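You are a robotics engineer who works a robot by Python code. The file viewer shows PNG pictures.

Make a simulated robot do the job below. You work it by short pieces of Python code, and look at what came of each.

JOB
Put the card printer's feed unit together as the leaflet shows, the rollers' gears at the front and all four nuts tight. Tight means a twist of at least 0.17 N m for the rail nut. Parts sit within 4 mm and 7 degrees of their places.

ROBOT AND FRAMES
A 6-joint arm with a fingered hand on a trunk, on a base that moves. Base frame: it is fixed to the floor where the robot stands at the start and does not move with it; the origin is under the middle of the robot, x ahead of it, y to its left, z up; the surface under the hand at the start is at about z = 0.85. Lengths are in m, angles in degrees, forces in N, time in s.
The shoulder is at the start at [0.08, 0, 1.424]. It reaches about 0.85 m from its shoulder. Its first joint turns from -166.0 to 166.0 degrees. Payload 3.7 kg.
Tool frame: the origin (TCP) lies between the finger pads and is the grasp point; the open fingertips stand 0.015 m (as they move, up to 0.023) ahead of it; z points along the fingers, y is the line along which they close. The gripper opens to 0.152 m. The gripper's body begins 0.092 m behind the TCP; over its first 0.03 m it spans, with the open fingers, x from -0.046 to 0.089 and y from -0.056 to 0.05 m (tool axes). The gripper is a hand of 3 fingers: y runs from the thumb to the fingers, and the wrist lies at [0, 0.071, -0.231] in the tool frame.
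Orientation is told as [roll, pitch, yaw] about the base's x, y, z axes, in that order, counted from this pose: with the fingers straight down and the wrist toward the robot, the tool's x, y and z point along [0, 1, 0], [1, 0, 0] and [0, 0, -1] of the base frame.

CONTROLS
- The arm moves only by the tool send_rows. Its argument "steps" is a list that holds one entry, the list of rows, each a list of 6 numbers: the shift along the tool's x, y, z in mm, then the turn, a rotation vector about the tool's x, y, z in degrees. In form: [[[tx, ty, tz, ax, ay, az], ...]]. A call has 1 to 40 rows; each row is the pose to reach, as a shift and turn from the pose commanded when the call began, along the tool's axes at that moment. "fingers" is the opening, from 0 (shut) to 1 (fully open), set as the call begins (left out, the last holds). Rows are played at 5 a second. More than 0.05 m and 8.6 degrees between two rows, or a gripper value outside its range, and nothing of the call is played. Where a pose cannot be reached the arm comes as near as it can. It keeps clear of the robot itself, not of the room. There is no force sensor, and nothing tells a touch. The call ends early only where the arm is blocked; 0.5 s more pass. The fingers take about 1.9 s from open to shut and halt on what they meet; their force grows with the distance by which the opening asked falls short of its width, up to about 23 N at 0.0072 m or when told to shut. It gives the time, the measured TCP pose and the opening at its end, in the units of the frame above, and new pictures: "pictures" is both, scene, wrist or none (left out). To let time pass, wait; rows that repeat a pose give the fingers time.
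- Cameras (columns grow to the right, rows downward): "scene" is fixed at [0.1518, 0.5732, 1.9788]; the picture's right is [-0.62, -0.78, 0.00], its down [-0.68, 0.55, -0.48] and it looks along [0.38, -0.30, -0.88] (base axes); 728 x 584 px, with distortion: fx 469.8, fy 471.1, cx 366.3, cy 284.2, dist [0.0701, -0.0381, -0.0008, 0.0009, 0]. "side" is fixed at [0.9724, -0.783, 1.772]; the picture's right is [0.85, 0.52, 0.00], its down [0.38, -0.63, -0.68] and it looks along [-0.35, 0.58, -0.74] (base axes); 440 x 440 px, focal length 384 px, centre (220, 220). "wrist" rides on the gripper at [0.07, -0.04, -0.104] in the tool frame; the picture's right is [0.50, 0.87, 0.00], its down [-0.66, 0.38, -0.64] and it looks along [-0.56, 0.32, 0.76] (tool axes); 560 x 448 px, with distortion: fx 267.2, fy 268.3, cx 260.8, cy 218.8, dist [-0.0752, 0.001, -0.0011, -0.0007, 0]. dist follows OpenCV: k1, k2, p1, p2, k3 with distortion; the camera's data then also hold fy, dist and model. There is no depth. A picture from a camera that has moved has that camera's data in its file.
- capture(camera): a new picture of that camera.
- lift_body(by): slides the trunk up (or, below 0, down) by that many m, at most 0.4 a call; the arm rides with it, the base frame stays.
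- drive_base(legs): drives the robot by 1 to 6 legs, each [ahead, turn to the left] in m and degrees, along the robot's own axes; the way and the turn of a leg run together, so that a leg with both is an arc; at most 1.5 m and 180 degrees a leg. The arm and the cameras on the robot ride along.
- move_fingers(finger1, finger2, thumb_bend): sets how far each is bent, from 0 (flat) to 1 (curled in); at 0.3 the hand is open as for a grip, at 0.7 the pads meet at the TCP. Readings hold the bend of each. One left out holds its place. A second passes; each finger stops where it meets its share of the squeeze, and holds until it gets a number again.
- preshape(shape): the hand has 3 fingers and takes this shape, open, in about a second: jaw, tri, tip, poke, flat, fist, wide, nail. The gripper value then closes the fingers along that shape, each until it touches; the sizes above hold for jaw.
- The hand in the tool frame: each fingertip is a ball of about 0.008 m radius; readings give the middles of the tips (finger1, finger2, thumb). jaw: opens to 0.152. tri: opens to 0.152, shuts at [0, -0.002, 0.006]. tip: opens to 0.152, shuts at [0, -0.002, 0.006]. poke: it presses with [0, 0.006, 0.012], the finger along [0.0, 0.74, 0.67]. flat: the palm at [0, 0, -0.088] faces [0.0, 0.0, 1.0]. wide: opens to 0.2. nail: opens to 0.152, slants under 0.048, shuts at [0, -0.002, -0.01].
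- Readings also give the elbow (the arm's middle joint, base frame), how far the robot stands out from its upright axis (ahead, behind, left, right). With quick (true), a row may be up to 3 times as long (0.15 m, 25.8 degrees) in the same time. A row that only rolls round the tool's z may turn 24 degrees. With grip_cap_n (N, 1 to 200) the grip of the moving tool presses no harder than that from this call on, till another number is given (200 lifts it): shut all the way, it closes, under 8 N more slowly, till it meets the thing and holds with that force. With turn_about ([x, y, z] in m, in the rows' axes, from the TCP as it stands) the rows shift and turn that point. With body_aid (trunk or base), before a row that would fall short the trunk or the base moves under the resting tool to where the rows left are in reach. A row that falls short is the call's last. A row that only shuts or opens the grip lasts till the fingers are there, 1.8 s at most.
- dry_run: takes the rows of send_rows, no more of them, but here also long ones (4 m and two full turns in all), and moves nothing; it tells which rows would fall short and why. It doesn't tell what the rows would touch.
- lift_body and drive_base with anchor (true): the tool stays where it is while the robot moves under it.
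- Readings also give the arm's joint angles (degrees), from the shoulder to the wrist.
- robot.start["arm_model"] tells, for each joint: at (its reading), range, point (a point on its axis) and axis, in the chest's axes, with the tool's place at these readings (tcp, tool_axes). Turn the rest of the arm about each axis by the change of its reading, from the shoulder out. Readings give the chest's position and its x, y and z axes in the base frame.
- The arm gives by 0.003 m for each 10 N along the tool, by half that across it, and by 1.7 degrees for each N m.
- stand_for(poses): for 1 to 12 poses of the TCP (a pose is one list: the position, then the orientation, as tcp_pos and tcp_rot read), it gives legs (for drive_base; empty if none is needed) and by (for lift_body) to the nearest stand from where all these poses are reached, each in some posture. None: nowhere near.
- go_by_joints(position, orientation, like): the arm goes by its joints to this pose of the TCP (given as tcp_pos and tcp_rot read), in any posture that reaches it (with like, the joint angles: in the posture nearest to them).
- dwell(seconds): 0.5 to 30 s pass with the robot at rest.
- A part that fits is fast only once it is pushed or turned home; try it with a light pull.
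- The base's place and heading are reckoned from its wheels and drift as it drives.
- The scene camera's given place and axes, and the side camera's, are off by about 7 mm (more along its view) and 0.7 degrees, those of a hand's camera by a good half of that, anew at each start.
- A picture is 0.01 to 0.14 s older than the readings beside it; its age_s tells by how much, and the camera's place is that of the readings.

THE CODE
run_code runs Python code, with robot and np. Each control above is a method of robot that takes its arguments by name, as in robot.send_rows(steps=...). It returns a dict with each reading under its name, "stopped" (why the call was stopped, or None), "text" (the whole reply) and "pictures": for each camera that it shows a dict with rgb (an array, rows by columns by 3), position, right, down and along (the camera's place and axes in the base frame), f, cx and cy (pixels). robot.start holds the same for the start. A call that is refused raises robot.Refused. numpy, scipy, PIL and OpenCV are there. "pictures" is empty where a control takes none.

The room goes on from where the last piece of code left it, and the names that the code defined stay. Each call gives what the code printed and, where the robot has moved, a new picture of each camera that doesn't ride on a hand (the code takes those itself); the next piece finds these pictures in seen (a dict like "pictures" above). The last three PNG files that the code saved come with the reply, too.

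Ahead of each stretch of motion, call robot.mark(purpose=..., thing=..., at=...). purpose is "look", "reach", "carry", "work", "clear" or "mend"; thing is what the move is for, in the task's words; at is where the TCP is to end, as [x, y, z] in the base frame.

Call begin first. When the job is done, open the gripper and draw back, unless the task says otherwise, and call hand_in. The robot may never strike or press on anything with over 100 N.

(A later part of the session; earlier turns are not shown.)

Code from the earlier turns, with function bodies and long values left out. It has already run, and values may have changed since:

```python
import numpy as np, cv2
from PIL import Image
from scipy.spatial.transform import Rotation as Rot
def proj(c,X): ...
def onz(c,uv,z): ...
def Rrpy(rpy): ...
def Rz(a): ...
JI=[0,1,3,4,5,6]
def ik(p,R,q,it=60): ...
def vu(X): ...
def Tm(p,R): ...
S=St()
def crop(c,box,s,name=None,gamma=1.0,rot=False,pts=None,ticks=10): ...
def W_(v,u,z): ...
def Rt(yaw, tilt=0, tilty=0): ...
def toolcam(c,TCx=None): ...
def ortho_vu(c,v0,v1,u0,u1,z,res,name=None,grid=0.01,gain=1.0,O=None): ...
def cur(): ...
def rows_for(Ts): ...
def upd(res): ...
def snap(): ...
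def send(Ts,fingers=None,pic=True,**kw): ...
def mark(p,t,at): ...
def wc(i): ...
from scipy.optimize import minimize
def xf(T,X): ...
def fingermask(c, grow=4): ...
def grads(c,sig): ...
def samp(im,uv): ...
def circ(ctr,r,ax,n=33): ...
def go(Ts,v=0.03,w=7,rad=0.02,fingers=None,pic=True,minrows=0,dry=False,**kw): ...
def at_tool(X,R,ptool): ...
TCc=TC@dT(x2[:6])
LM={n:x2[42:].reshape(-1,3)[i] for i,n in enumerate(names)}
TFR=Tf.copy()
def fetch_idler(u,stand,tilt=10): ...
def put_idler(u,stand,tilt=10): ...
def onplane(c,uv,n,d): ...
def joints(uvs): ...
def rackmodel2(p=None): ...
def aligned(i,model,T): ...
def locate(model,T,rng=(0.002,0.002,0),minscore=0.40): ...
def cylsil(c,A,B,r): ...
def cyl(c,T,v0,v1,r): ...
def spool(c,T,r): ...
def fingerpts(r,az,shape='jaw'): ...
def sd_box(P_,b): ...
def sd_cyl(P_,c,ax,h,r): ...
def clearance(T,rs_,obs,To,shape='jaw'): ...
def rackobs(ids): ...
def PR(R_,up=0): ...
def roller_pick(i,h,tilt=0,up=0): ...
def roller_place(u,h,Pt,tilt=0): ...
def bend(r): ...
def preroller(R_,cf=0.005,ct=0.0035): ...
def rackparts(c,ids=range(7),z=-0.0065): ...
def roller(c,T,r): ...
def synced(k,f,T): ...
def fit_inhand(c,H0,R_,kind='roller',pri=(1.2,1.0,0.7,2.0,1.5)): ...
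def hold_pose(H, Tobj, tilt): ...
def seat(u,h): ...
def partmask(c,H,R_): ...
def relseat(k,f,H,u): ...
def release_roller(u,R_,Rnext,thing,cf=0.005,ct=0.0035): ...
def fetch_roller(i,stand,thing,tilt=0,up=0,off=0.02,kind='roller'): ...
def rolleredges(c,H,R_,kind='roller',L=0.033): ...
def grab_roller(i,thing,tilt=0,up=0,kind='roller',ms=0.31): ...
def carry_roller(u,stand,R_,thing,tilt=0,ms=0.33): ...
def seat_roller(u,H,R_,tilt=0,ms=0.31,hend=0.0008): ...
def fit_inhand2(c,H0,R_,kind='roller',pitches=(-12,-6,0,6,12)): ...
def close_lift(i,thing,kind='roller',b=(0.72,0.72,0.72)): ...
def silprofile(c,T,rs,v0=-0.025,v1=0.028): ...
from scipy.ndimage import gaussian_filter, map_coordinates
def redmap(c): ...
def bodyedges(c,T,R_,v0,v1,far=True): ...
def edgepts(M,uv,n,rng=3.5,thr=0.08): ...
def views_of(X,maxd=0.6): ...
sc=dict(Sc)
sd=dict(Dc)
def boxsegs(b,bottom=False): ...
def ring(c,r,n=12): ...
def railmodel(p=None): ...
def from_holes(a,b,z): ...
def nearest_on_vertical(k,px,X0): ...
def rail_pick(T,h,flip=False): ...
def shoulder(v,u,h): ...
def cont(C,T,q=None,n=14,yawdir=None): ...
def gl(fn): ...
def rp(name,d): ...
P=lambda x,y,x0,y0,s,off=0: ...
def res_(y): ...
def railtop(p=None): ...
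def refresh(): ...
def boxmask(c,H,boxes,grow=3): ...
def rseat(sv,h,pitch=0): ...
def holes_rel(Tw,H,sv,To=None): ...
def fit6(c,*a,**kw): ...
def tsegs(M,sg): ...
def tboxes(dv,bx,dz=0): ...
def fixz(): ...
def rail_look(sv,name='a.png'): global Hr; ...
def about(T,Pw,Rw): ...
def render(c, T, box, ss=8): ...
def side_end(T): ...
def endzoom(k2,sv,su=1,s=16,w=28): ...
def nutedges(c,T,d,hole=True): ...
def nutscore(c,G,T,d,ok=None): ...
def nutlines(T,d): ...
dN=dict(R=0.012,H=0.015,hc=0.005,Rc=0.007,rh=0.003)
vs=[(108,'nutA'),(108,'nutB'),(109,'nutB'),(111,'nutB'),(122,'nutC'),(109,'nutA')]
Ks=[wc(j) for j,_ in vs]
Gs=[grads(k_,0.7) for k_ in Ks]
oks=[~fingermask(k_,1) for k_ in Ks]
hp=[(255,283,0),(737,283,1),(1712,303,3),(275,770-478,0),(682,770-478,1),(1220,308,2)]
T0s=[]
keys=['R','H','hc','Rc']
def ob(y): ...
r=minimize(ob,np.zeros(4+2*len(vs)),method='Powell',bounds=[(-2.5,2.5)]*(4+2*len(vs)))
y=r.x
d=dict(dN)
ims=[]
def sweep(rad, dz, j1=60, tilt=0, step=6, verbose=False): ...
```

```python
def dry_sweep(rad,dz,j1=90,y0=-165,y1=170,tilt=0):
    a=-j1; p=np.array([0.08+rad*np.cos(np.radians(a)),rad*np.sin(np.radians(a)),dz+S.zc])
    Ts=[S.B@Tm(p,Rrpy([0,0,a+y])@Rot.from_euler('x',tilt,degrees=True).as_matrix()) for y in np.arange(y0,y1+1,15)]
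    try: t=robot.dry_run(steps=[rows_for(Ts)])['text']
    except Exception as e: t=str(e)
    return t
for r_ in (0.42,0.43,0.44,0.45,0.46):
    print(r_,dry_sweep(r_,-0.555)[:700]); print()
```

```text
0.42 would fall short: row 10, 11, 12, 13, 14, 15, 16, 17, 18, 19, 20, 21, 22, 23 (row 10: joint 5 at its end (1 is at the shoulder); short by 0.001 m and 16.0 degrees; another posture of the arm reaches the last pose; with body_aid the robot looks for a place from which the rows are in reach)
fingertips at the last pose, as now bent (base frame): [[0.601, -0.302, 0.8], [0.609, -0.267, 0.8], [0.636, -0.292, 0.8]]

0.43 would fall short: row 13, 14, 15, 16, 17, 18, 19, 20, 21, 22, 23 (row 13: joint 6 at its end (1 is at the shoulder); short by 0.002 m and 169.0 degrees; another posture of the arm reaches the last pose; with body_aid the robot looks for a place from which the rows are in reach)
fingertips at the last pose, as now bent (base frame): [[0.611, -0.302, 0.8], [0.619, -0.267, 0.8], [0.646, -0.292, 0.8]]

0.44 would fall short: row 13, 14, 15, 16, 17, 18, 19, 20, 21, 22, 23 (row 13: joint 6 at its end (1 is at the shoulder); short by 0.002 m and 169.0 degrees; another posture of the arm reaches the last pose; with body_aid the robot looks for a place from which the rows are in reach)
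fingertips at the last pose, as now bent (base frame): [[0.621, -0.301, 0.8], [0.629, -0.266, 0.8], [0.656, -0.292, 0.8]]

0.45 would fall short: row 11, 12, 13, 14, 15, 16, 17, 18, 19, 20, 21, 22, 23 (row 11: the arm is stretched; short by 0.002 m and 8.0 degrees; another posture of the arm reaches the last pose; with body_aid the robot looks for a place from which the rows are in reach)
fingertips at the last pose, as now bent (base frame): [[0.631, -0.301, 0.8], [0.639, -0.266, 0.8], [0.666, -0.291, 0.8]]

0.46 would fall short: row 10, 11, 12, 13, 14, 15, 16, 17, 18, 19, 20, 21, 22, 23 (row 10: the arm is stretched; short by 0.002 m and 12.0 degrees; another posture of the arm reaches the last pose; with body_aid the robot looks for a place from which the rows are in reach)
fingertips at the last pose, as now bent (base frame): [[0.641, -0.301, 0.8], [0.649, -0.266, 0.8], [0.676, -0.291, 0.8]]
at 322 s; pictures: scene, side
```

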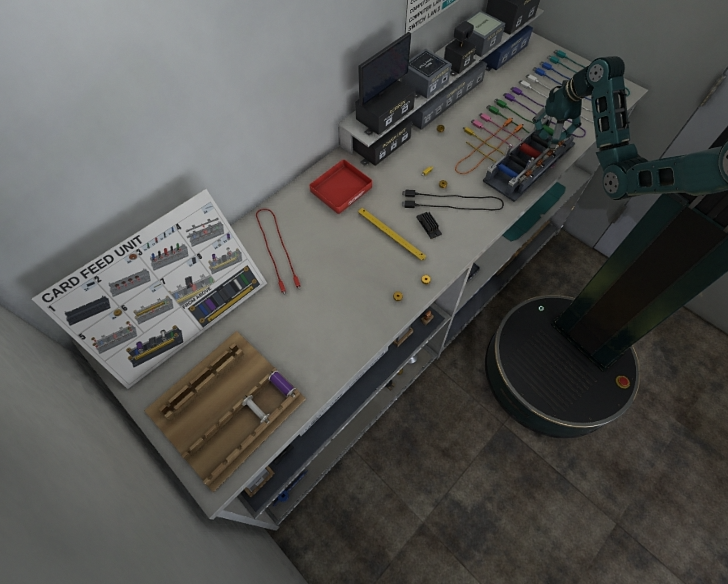

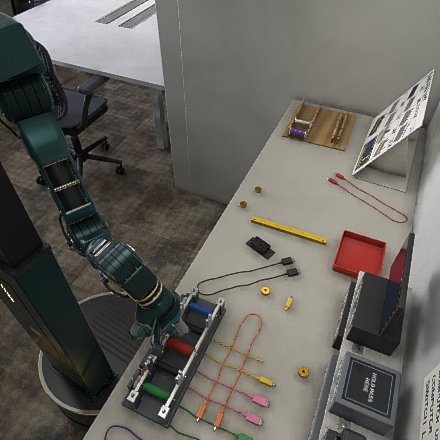

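```python
ZT=0.8515
NUT={'A':W_(0.5865,0.062,ZT),'B':W_(0.565,-0.028,ZT),'C':W_(0.7405,-0.324,ZT),'D':W_(0.8957,-0.5029,ZT)}
STUD={'BL':(1,1),'BR':(1,-1),'FL':(-1,1),'FR':(-1,-1)}
def stud(n,z=0): return xf(TFR,[STUD[n][0]*0.038,STUD[n][1]*0.145,z])
PT_=np.array([0,0,0.0062])
def npose(X,yaw,h=0): return at_tool(np.asarray(X)+[0,0,h],Rt(yaw),PT_)
def chestW(): return S.B@Tm([0,0,S.zc],np.eye(3))
def armdir(X,B=None):
    B=S.B if B is None else B; d=vu(X)[:2]-vu(xf(B,[0.08,0,0]))[:2]; return float(np.degrees(np.arctan2(d[1],d[0]))),float(np.hypot(*d))
print(armdir(NUT['C']))
for yaw in (-165,-150,-135,-120):
    print(yaw,[cont(chestW(),npose(NUT['C'],yaw,h)) for h in (0.0095,0.1)])
for turn in (-50,-55,-60,-65,-70):
    print(turn,armdir(stud('BL'),S.B@Tm([0,0,0],Rz(turn))),armdir(NUT['C'],S.B@Tm([0,0,0],Rz(turn))))
ortho_vu(sc,0.62,0.98,-0.62,-0.22,0.858,0.0004,'a.png',grid=0.02,gain=1.2); ortho_vu(sd,0.62,0.98,-0.62,-0.22,0.858,0.0004,'b.png',grid=0.02,gain=1.2);
```

```text
(4.09043542709376, 0.5930105732615566)
-165 [([79, 44, 49, 10, -53, 165], 0.0), ([79, 45, 66, 8, -72, 168], 0.0)]
-150 [([81, 46, 45, 22, -56, 144], 0.0), ([81, 47, 63, 19, -74, 151], 0.0)]
-135 [([82, 50, 36, 32, -60, 124], 0.0), ([82, 49, 57, 28, -78, 135], 0.0)]
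-120 [([84, 59, 16, 40, -61, 102], 0.0023), ([84, 53, 49, 35, -82, 120], 0.0)]
-50 (-3.7361447435573636, 0.44504585157037463) (8.441717369152558, 0.5408598339680993)
-55 (-2.9745730360077456, 0.4412945728195623) (9.136930604217174, 0.5384318062670519)
-60 (-2.157874709174526, 0.4382107483848382) (9.858947911252038, 0.5367262337542297)
-65 (-1.301952672578878, 0.43571248547637464) (10.596656799462014, 0.5356346702744326)
-70 (-0.40934292347255413, 0.43391107383886846) (11.345620310672787, 0.5352598714643197)
at 322 s; pictures: a.png, b.png
```

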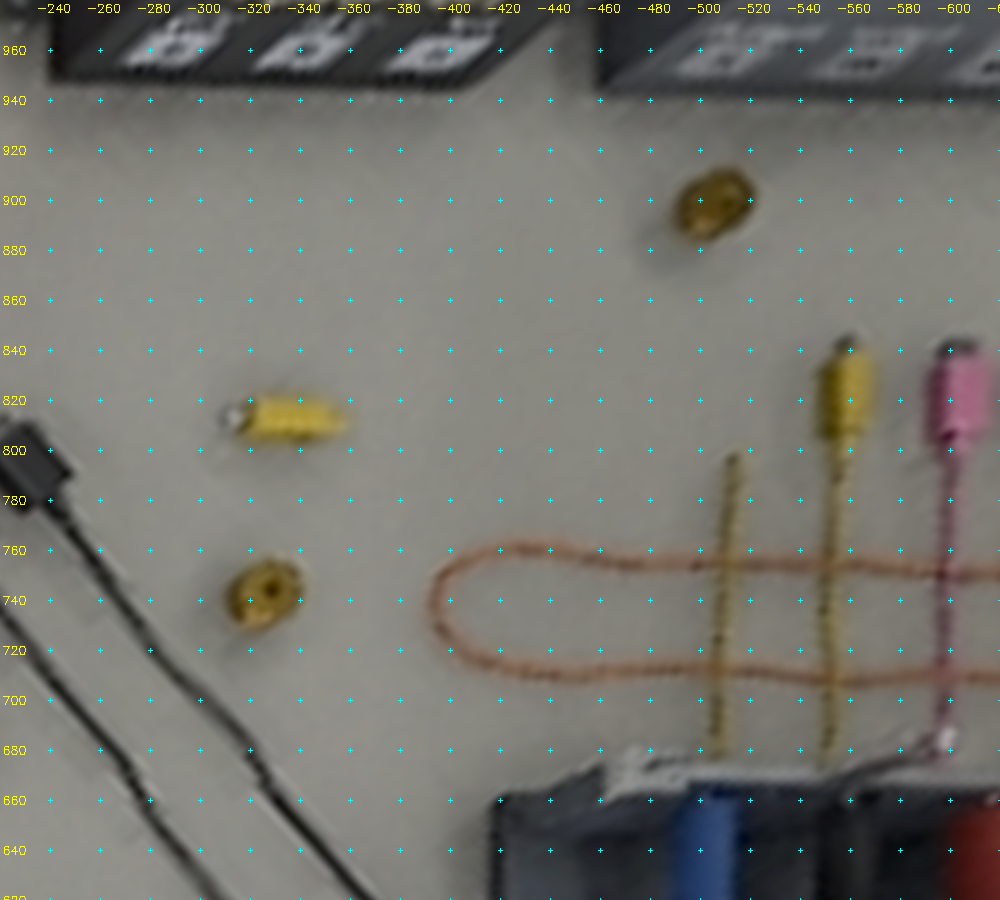

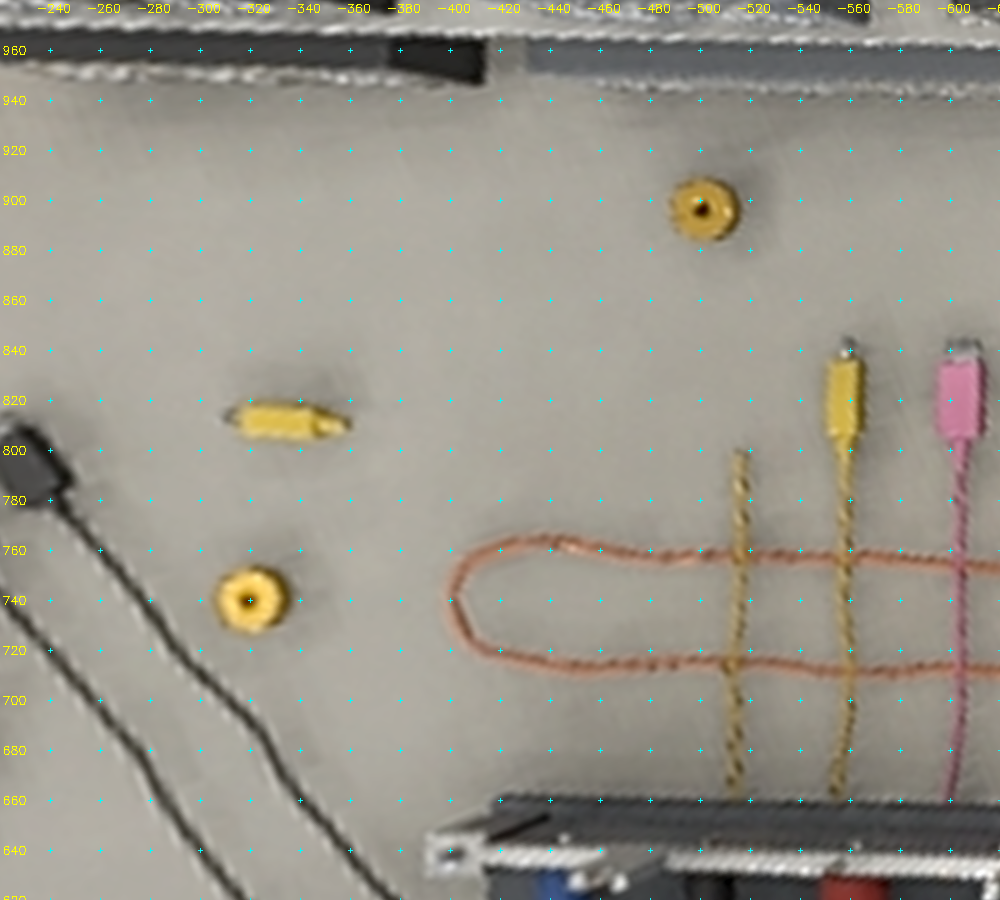

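```python
mark('reach','rail nut',npose(NUT['C'],-140,0.0095)[:3,3])
T1=npose(NUT['C'],-140,0.115); Tm_=cur().copy(); Tm_[2,3]+=0.01
go([Tm_,T1],v=0.035,pic=False)
upd(robot.preshape(shape='tri')); print(S.last['fingertips'])
go([npose(NUT['C'],-140,0.045)],v=0.012,fingers=0.25,grip_cap_n=14); print(S.last['fingertips'])
def yellow(c):
    a=c['rgb'].astype(float); return gaussian_filter((a[...,0]+a[...,1])/2-a[...,2],0.6)
k=wc(-1); T_=Tm(NUT['C'],np.eye(3)); dN.update(R=0.012,H=0.0145,hc=0.005,Rc=0.0065)
uv=proj(k,NUT['C']+[0,0,0.008]); box=(uv[0]-45,uv[1]-45,uv[0]+45,uv[1]+45)
Image.fromarray(np.hstack([crop(k,box,10,None,1.2)[:898,:898],crop(k,box,10,None,1.2,pts=nutlines(T_,dN))[:898,:898]])).save('a.png'); crop(k,(0,0,560,448),2.5,'b.png',1.2);
```

```text
ik worst 0.0000 min [  82.   32.   61.   20. -100.  142.] max [112.  49.  98.  25. -79. 161.] end [ 82.  49.  61.  25. -79. 142.]
t 324.1 stop None open 0.0264 bend [0.69, 0.69, 0.55] q [81.9, 49.0, 0.0, 61.2, 24.9, -78.8, 141.8] trunk [-0.705, 0.135]
t 325.0 stop None open 0.1443 bend [0.31, 0.31, 0.33] q [81.9, 48.9, 0.0, 61.4, 25.0, -78.7, 141.9] trunk [-0.705, 0.135]
[[0.0723, 0.0401, 0.0076], [-0.0709, 0.0405, 0.0068], [0.0004, -0.0821, 0.0074]]
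ik worst 0.0000 min [ 82.  47.  50.  25. -78. 136.] max [ 82.  48.  61.  27. -67. 141.] end [ 82.  47.  50.  27. -67. 136.]
t 327.1 stop None open 0.0499 bend [0.58, 0.58, 0.55] q [82.0, 47.2, 0.0, 49.3, 26.9, -66.4, 135.6] trunk [-0.705, 0.135]
pic 124 cmd [ 0.7405 -0.324   0.9027] [   0.    0. -140.] | cam [-0.1, -0.8, -0.3] [0.2, 0.02, -0.12] fk [-0.1, -0.8, 0.1] [0.04, 0.02, -0.14] tcp [0.2, -0.0, -0.0]
[[0.0268, 0.0153, 0.0059], [-0.0254, 0.0146, 0.006], [-0.0001, -0.0372, 0.0059]]
at 327 s; pictures: scene, side, a.png, b.png
```

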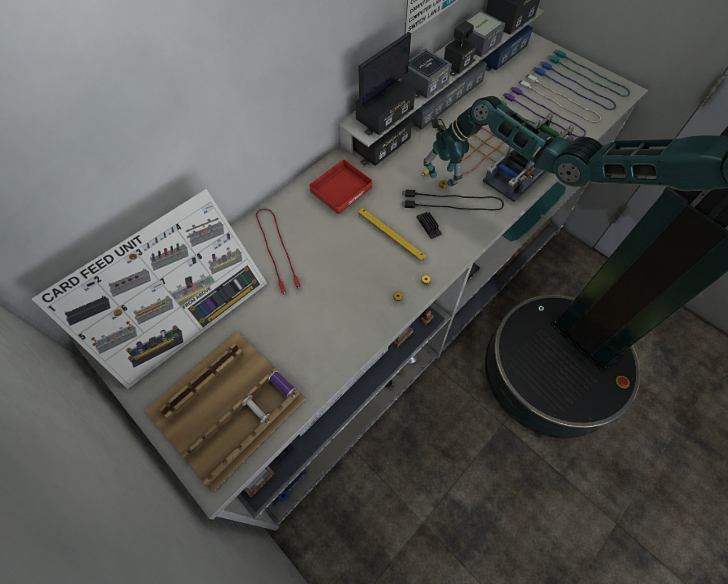

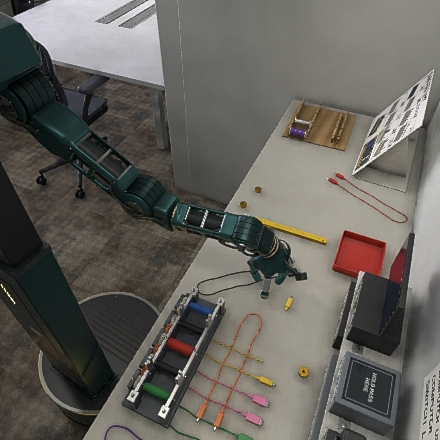

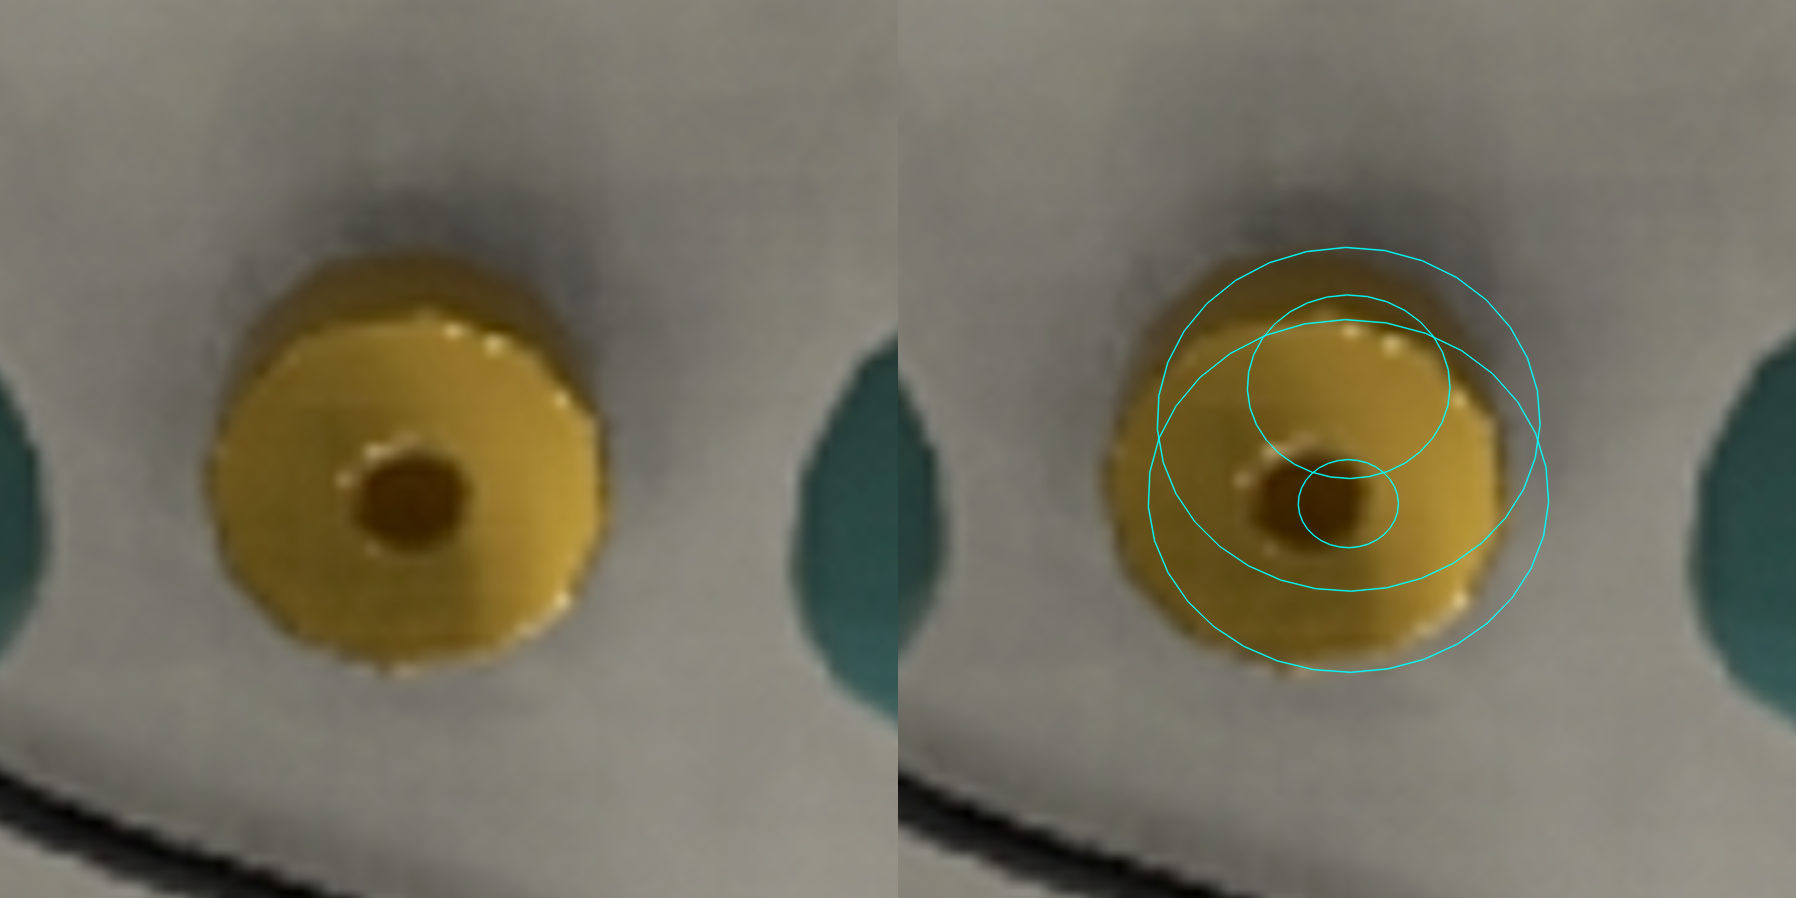

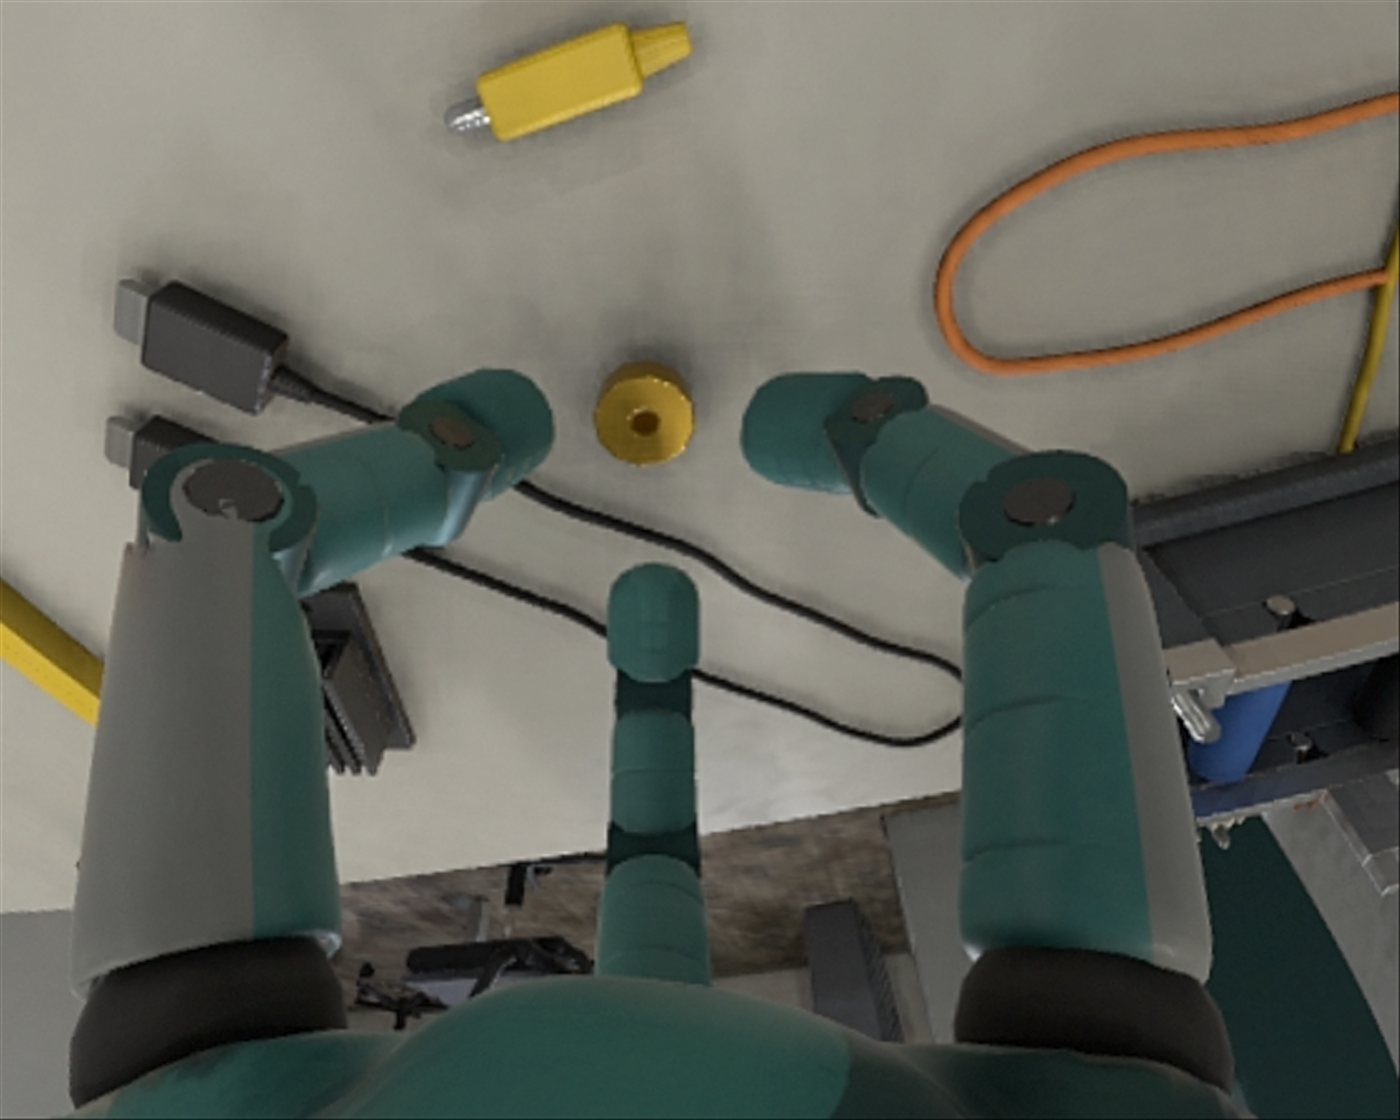

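```python
def tealmask(c,grow=2):
    hsv=cv2.cvtColor(c['rgb'],cv2.COLOR_RGB2HSV); t=((hsv[...,0]>62)&(hsv[...,0]<105)&(hsv[...,1]>55)).astype(np.uint8)
    t=cv2.morphologyEx(t,cv2.MORPH_OPEN,np.ones((3,3),np.uint8)); return cv2.dilate(t,np.ones((2*grow+1,)*2,np.uint8))>0
def brass(c):
    a=c['rgb'].astype(float)+3; return np.clip((((a[...,0]+a[...,1])/2-a[...,2])/((a[...,0]+a[...,1])/2)-0.2)/0.35,0,1)
def nutmask(c,T,d,box,ss=6):
    x0,y0,x1,y1=box; m=np.zeros(((y1-y0)*ss,(x1-x0)*ss),np.uint8)
    for r_,z0,z1 in [(d['R'],d['hc'],d['H']),(d['Rc'],0,d['hc'])]:
        uv=(proj(c,xf(T,np.vstack([circ((0,0,z),r_,2,41) for z in (z0,z1)])))-[x0,y0]+0.5)*ss-0.5
        cv2.fillConvexPoly(m,cv2.convexHull(np.round(uv*16).astype(np.int32)),255,cv2.LINE_8,4)
    return cv2.resize(m.astype(np.float32)/255,(x1-x0,y1-y0),interpolation=cv2.INTER_AREA)
def fit_nut(c,T0,dof='xy',search=0.006,pri=None,d=None,verbose=True):
    d=d or dN; B_=brass(c); W=~tealmask(c); G=grads(c,0.7)
    uv=proj(c,xf(T0,[0,0,0.008])); rr=int(0.02/np.linalg.norm(T0[:3,3]-c['position'])*268+search/0.13*268)+4
    box=(max(0,int(uv[0])-rr),max(0,int(uv[1])-rr),min(560,int(uv[0])+rr),min(448,int(uv[1])+rr)); x0,y0,x1,y1=box; I=B_[y0:y1,x0:x1]; w=W[y0:y1,x0:x1]
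    ix={'x':0,'y':1,'z':2,'a':3,'b':4}; idx=[ix[ch] for ch in dof]; pr=np.array(pri or [9,9,2,5,5],float)
    def Tx(y):
        z=np.zeros(5); z[idx]=y; return T0@Tm([0,0,0.0095],np.eye(3))@Tm(z[:3]*1e-3,Rot.from_rotvec(np.radians([z[3],z[4],0])).as_matrix())@Tm([0,0,-0.0095],np.eye(3))
    sil=lambda y:((gaussian_filter(nutmask(c,Tx(y),d,box),0.8)-I)**2*w).sum()
    y=np.zeros(len(idx))
    if search:
        gs=np.arange(-search,search+1e-6,0.002)*1e3; y[:2]=min(((sil(np.r_[a,b,y[2:]]),a,b) for a in gs for b in gs))[1:]
    ob=lambda y:sil(y)/60-3*nutscore(c,G,Tx(y),d,W)+0.03*np.sum((y/pr[idx])**2)
    r=minimize(ob,y,method='Nelder-Mead',options=dict(initial_simplex=np.vstack([y,y+np.diag(np.array([.7,.7,.7,2,2])[idx])]),xatol=0.01,fatol=1e-6,maxiter=1500))
    if verbose: print('nut',dof,np.round(r.x,2),'sil',round(sil(r.x),1),'edge',round(nutscore(c,G,Tx(r.x),d,W),3))
    return Tx(r.x)
def nutpic(c,T,w=42,s=10,extra=[]):
    uv=proj(c,xf(T,[0,0,0.008])); box=(uv[0]-w,uv[1]-w,uv[0]+w,uv[1]+w); n=int(2*w*s)-2
    return np.hstack([crop(c,box,s,None,1.3)[:n,:n],crop(c,box,s,None,1.3,pts=nutlines(T,dN)+extra)[:n,:n]])
dN.update(rh=0.0033)
snap(); k=wc(-1)
for R_ in (0.0118,0.012,0.0122):
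  for hc in (0.004,0.005,0.006):
    print(R_,hc,end=' '); Tn_=fit_nut(k,Tm(NUT['C'],np.eye(3)),d=dict(dN,R=R_,hc=hc))
Tn_=fit_nut(k,Tm(NUT['C'],np.eye(3))); Image.fromarray(nutpic(k,Tn_)).save('a.png')
```

```text
pic 125 cmd [ 0.7405 -0.324   0.9027] [   0.    0. -140.] | cam [-0.1, -0.8, -0.3] [0.2, 0.02, -0.12] fk [-0.1, -0.8, 0.1] [0.04, 0.02, -0.14] tcp [0.2, -0.0, -0.0]
0.0118 0.004 nut xy [0.25 2.48] sil 18.5 edge 0.506
0.0118 0.005 nut xy [0.48 2.41] sil 12.6 edge 0.523
0.0118 0.006 nut xy [0.7  2.41] sil 11.5 edge 0.531
0.012 0.004 nut xy [0.24 2.5 ] sil 29.0 edge 0.507
0.012 0.005 nut xy [0.42 2.38] sil 18.0 edge 0.523
0.012 0.006 nut xy [0.59 2.38] sil 12.0 edge 0.53
0.0122 0.004 nut xy [0.16 2.43] sil 47.3 edge 0.5
0.0122 0.005 nut xy [0.36 2.43] sil 32.5 edge 0.516
0.0122 0.006 nut xy [0.55 2.41] sil 22.0 edge 0.524
nut xy [0.42 2.38] sil 18.0 edge 0.523
at 327 s; pictures: a.png
```

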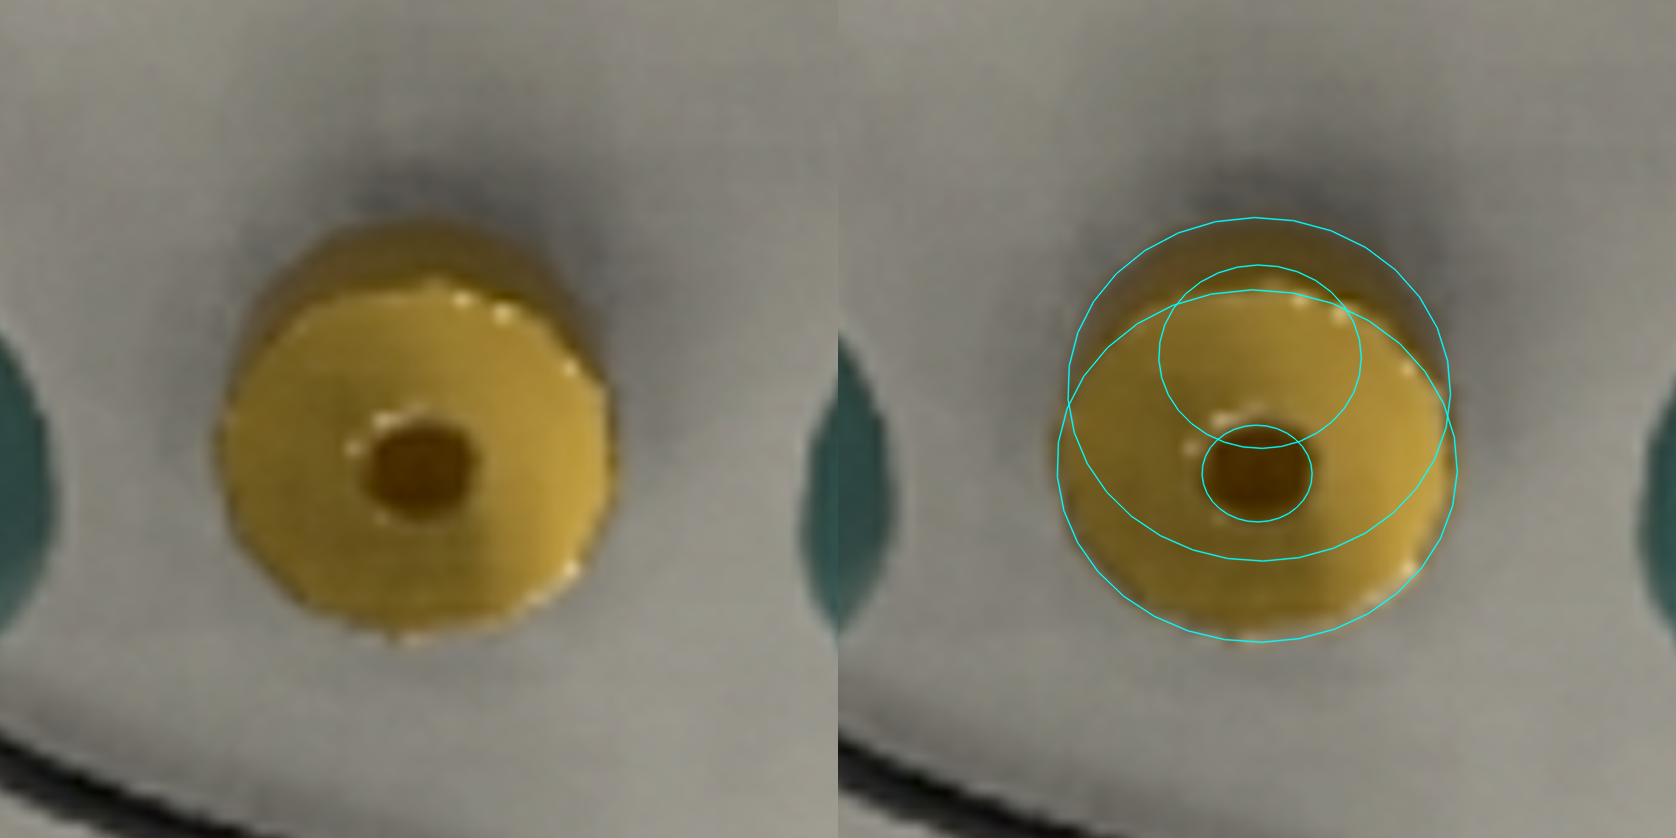

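```python
dN.update(R=0.0119,H=0.0145,hc=0.0058)
Tn_=fit_nut(k,Tm(NUT['C'],np.eye(3))); XC=Tn_[:3,3].copy()
go([npose(XC,-140,0.028),npose(XC,-140,0.0105)],v=0.008,fingers=0.225,rad=0.005); print(S.last['fingertips'])
k=wc(-1); Tn_=fit_nut(k,Tn_,search=0); print('nut in tool',np.round(xf(np.linalg.inv(k['Tw']),Tn_[:3,3])*1e3,1))
Image.fromarray(nutpic(k,Tn_,w=60,s=7.5)).save('a.png')
```

```text
nut xy [0.62 2.37] sil 11.0 edge 0.53
ik worst 0.0000 min [ 82.  47.  39.  27. -66. 131.] max [ 82.  48.  49.  29. -59. 135.] end [ 82.  48.  39.  29. -59. 131.]
t 328.8 stop None open 0.0336 bend [0.61, 0.61, 0.61] q [81.7, 48.8, 0.0, 38.6, 29.0, -58.3, 131.0] trunk [-0.705, 0.135]
pic 126 cmd [ 0.7414 -0.3217  0.8682] [   0.    0. -140.] | cam [-0.3, -1.7, -1.1] [0.17, 0.14, -0.15] fk [0.5, -1.1, 0.5] [0.07, 0.06, -0.04] tcp [0.9, -0.4, -1.0]
[[0.0211, 0.0124, 0.0053], [-0.0221, 0.0131, 0.0068], [-0.0004, -0.0249, 0.0057]]
nut xy [ 0.47 -0.12] sil 19.5 edge 0.574
nut in tool [-0.2  0.4 16.5]
at 329 s; pictures: scene, side, a.png
```

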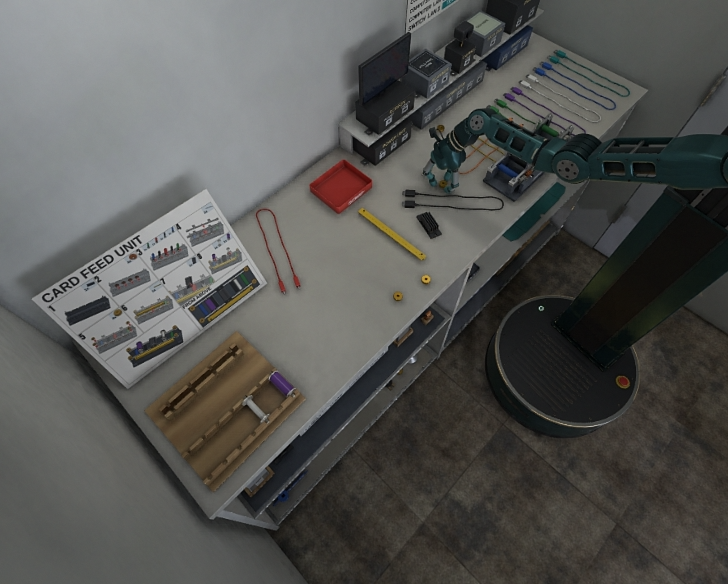

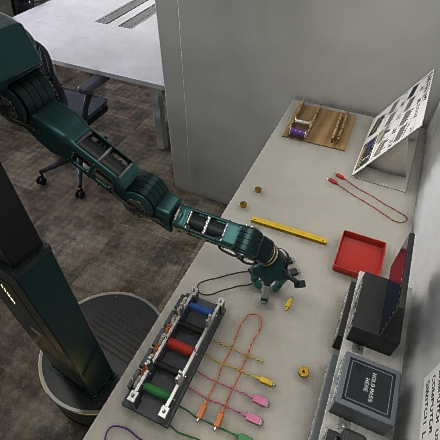

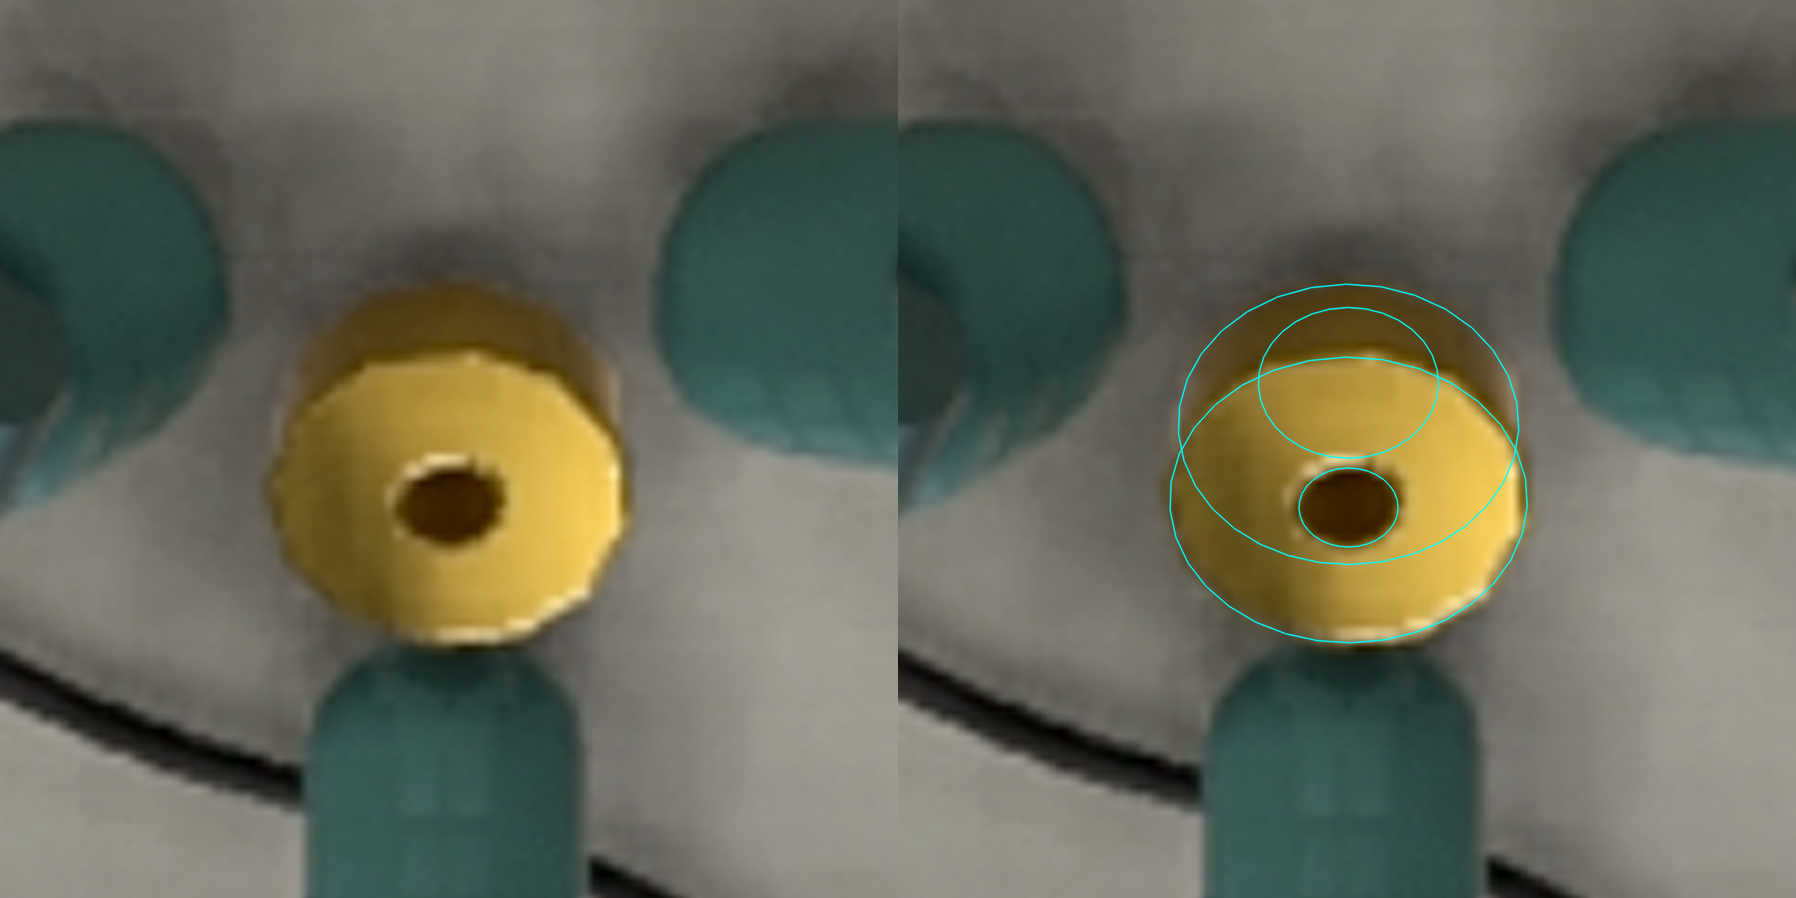

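```python
Hn0=np.linalg.inv(k['Tw'])@Tn_
send([cur()]*2,fingers=0,grip_cap_n=9); print(S.last['fingertips'])
kt=toolcam(S.W[-1],TCc); Ha=fit_nut(kt,Hn0,'xyzab',search=0); a=nutpic(kt,Ha,w=45,s=10)
Tu=cur(); Tu[2,3]+=0.03; mark('carry','rail nut',Tu[:3,3]); go([Tu],v=0.01); print(S.last['fingertips'])
kt=toolcam(S.W[-1],TCc); Hn=fit_nut(kt,Hn0,'xyzab',search=0); print(np.round(Hn[:3,3]*1e3,1),np.round(Hn[:3,2],3))
Image.fromarray(np.vstack([a,nutpic(kt,Hn,w=45,s=10)])).save('a.png')
```

```text
t 330.2 stop None open 0.0198 bend [0.65, 0.65, 0.65] q [81.7, 48.7, 0.0, 38.7, 29.0, -58.3, 131.0] trunk [-0.705, 0.135]
pic 127 cmd [ 0.7414 -0.3217  0.8682] [   0.    0. -140.] | cam [-0.2, -1.5, -1.2] [0.16, 0.13, -0.17] fk [0.5, -0.7, 0.1] [0.07, 0.06, -0.04] tcp [1.1, -0.2, -1.1]
[[0.0155, 0.009, 0.0063], [-0.0161, 0.0087, 0.0056], [0.0003, -0.0177, 0.006]]
nut xyzab [0.69 0.39 0.32 0.74 2.21] sil 8.8 edge 0.632
ik worst 0.0000 min [ 82.  47.  41.  27. -65. 132.] max [ 82.  48.  48.  29. -60. 135.] end [ 82.  47.  48.  27. -65. 135.]
t 331.5 stop None open 0.0198 bend [0.65, 0.65, 0.65] q [81.7, 47.3, 0.0, 48.2, 27.0, -65.4, 135.3] trunk [-0.705, 0.135]
pic 128 cmd [ 0.7414 -0.3217  0.8982] [   0.    0. -140.] | cam [1.6, -0.7, 0.6] [0.12, -0.01, -0.15] fk [0.5, 0.0, 0.4] [0.02, 0.02, -0.05] tcp [0.1, -2.3, -0.5]
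[[0.0155, 0.009, 0.0063], [-0.0161, 0.0087, 0.0056], [0.0003, -0.0177, 0.006]]
nut xyzab [ 1.25  0.43  0.91 -0.34  0.38] sil 10.0 edge 0.68
[ 0.4 -0.7 15.6] [ 0.001 -0.006 -1.   ]
at 332 s; pictures: scene, side, a.png
```

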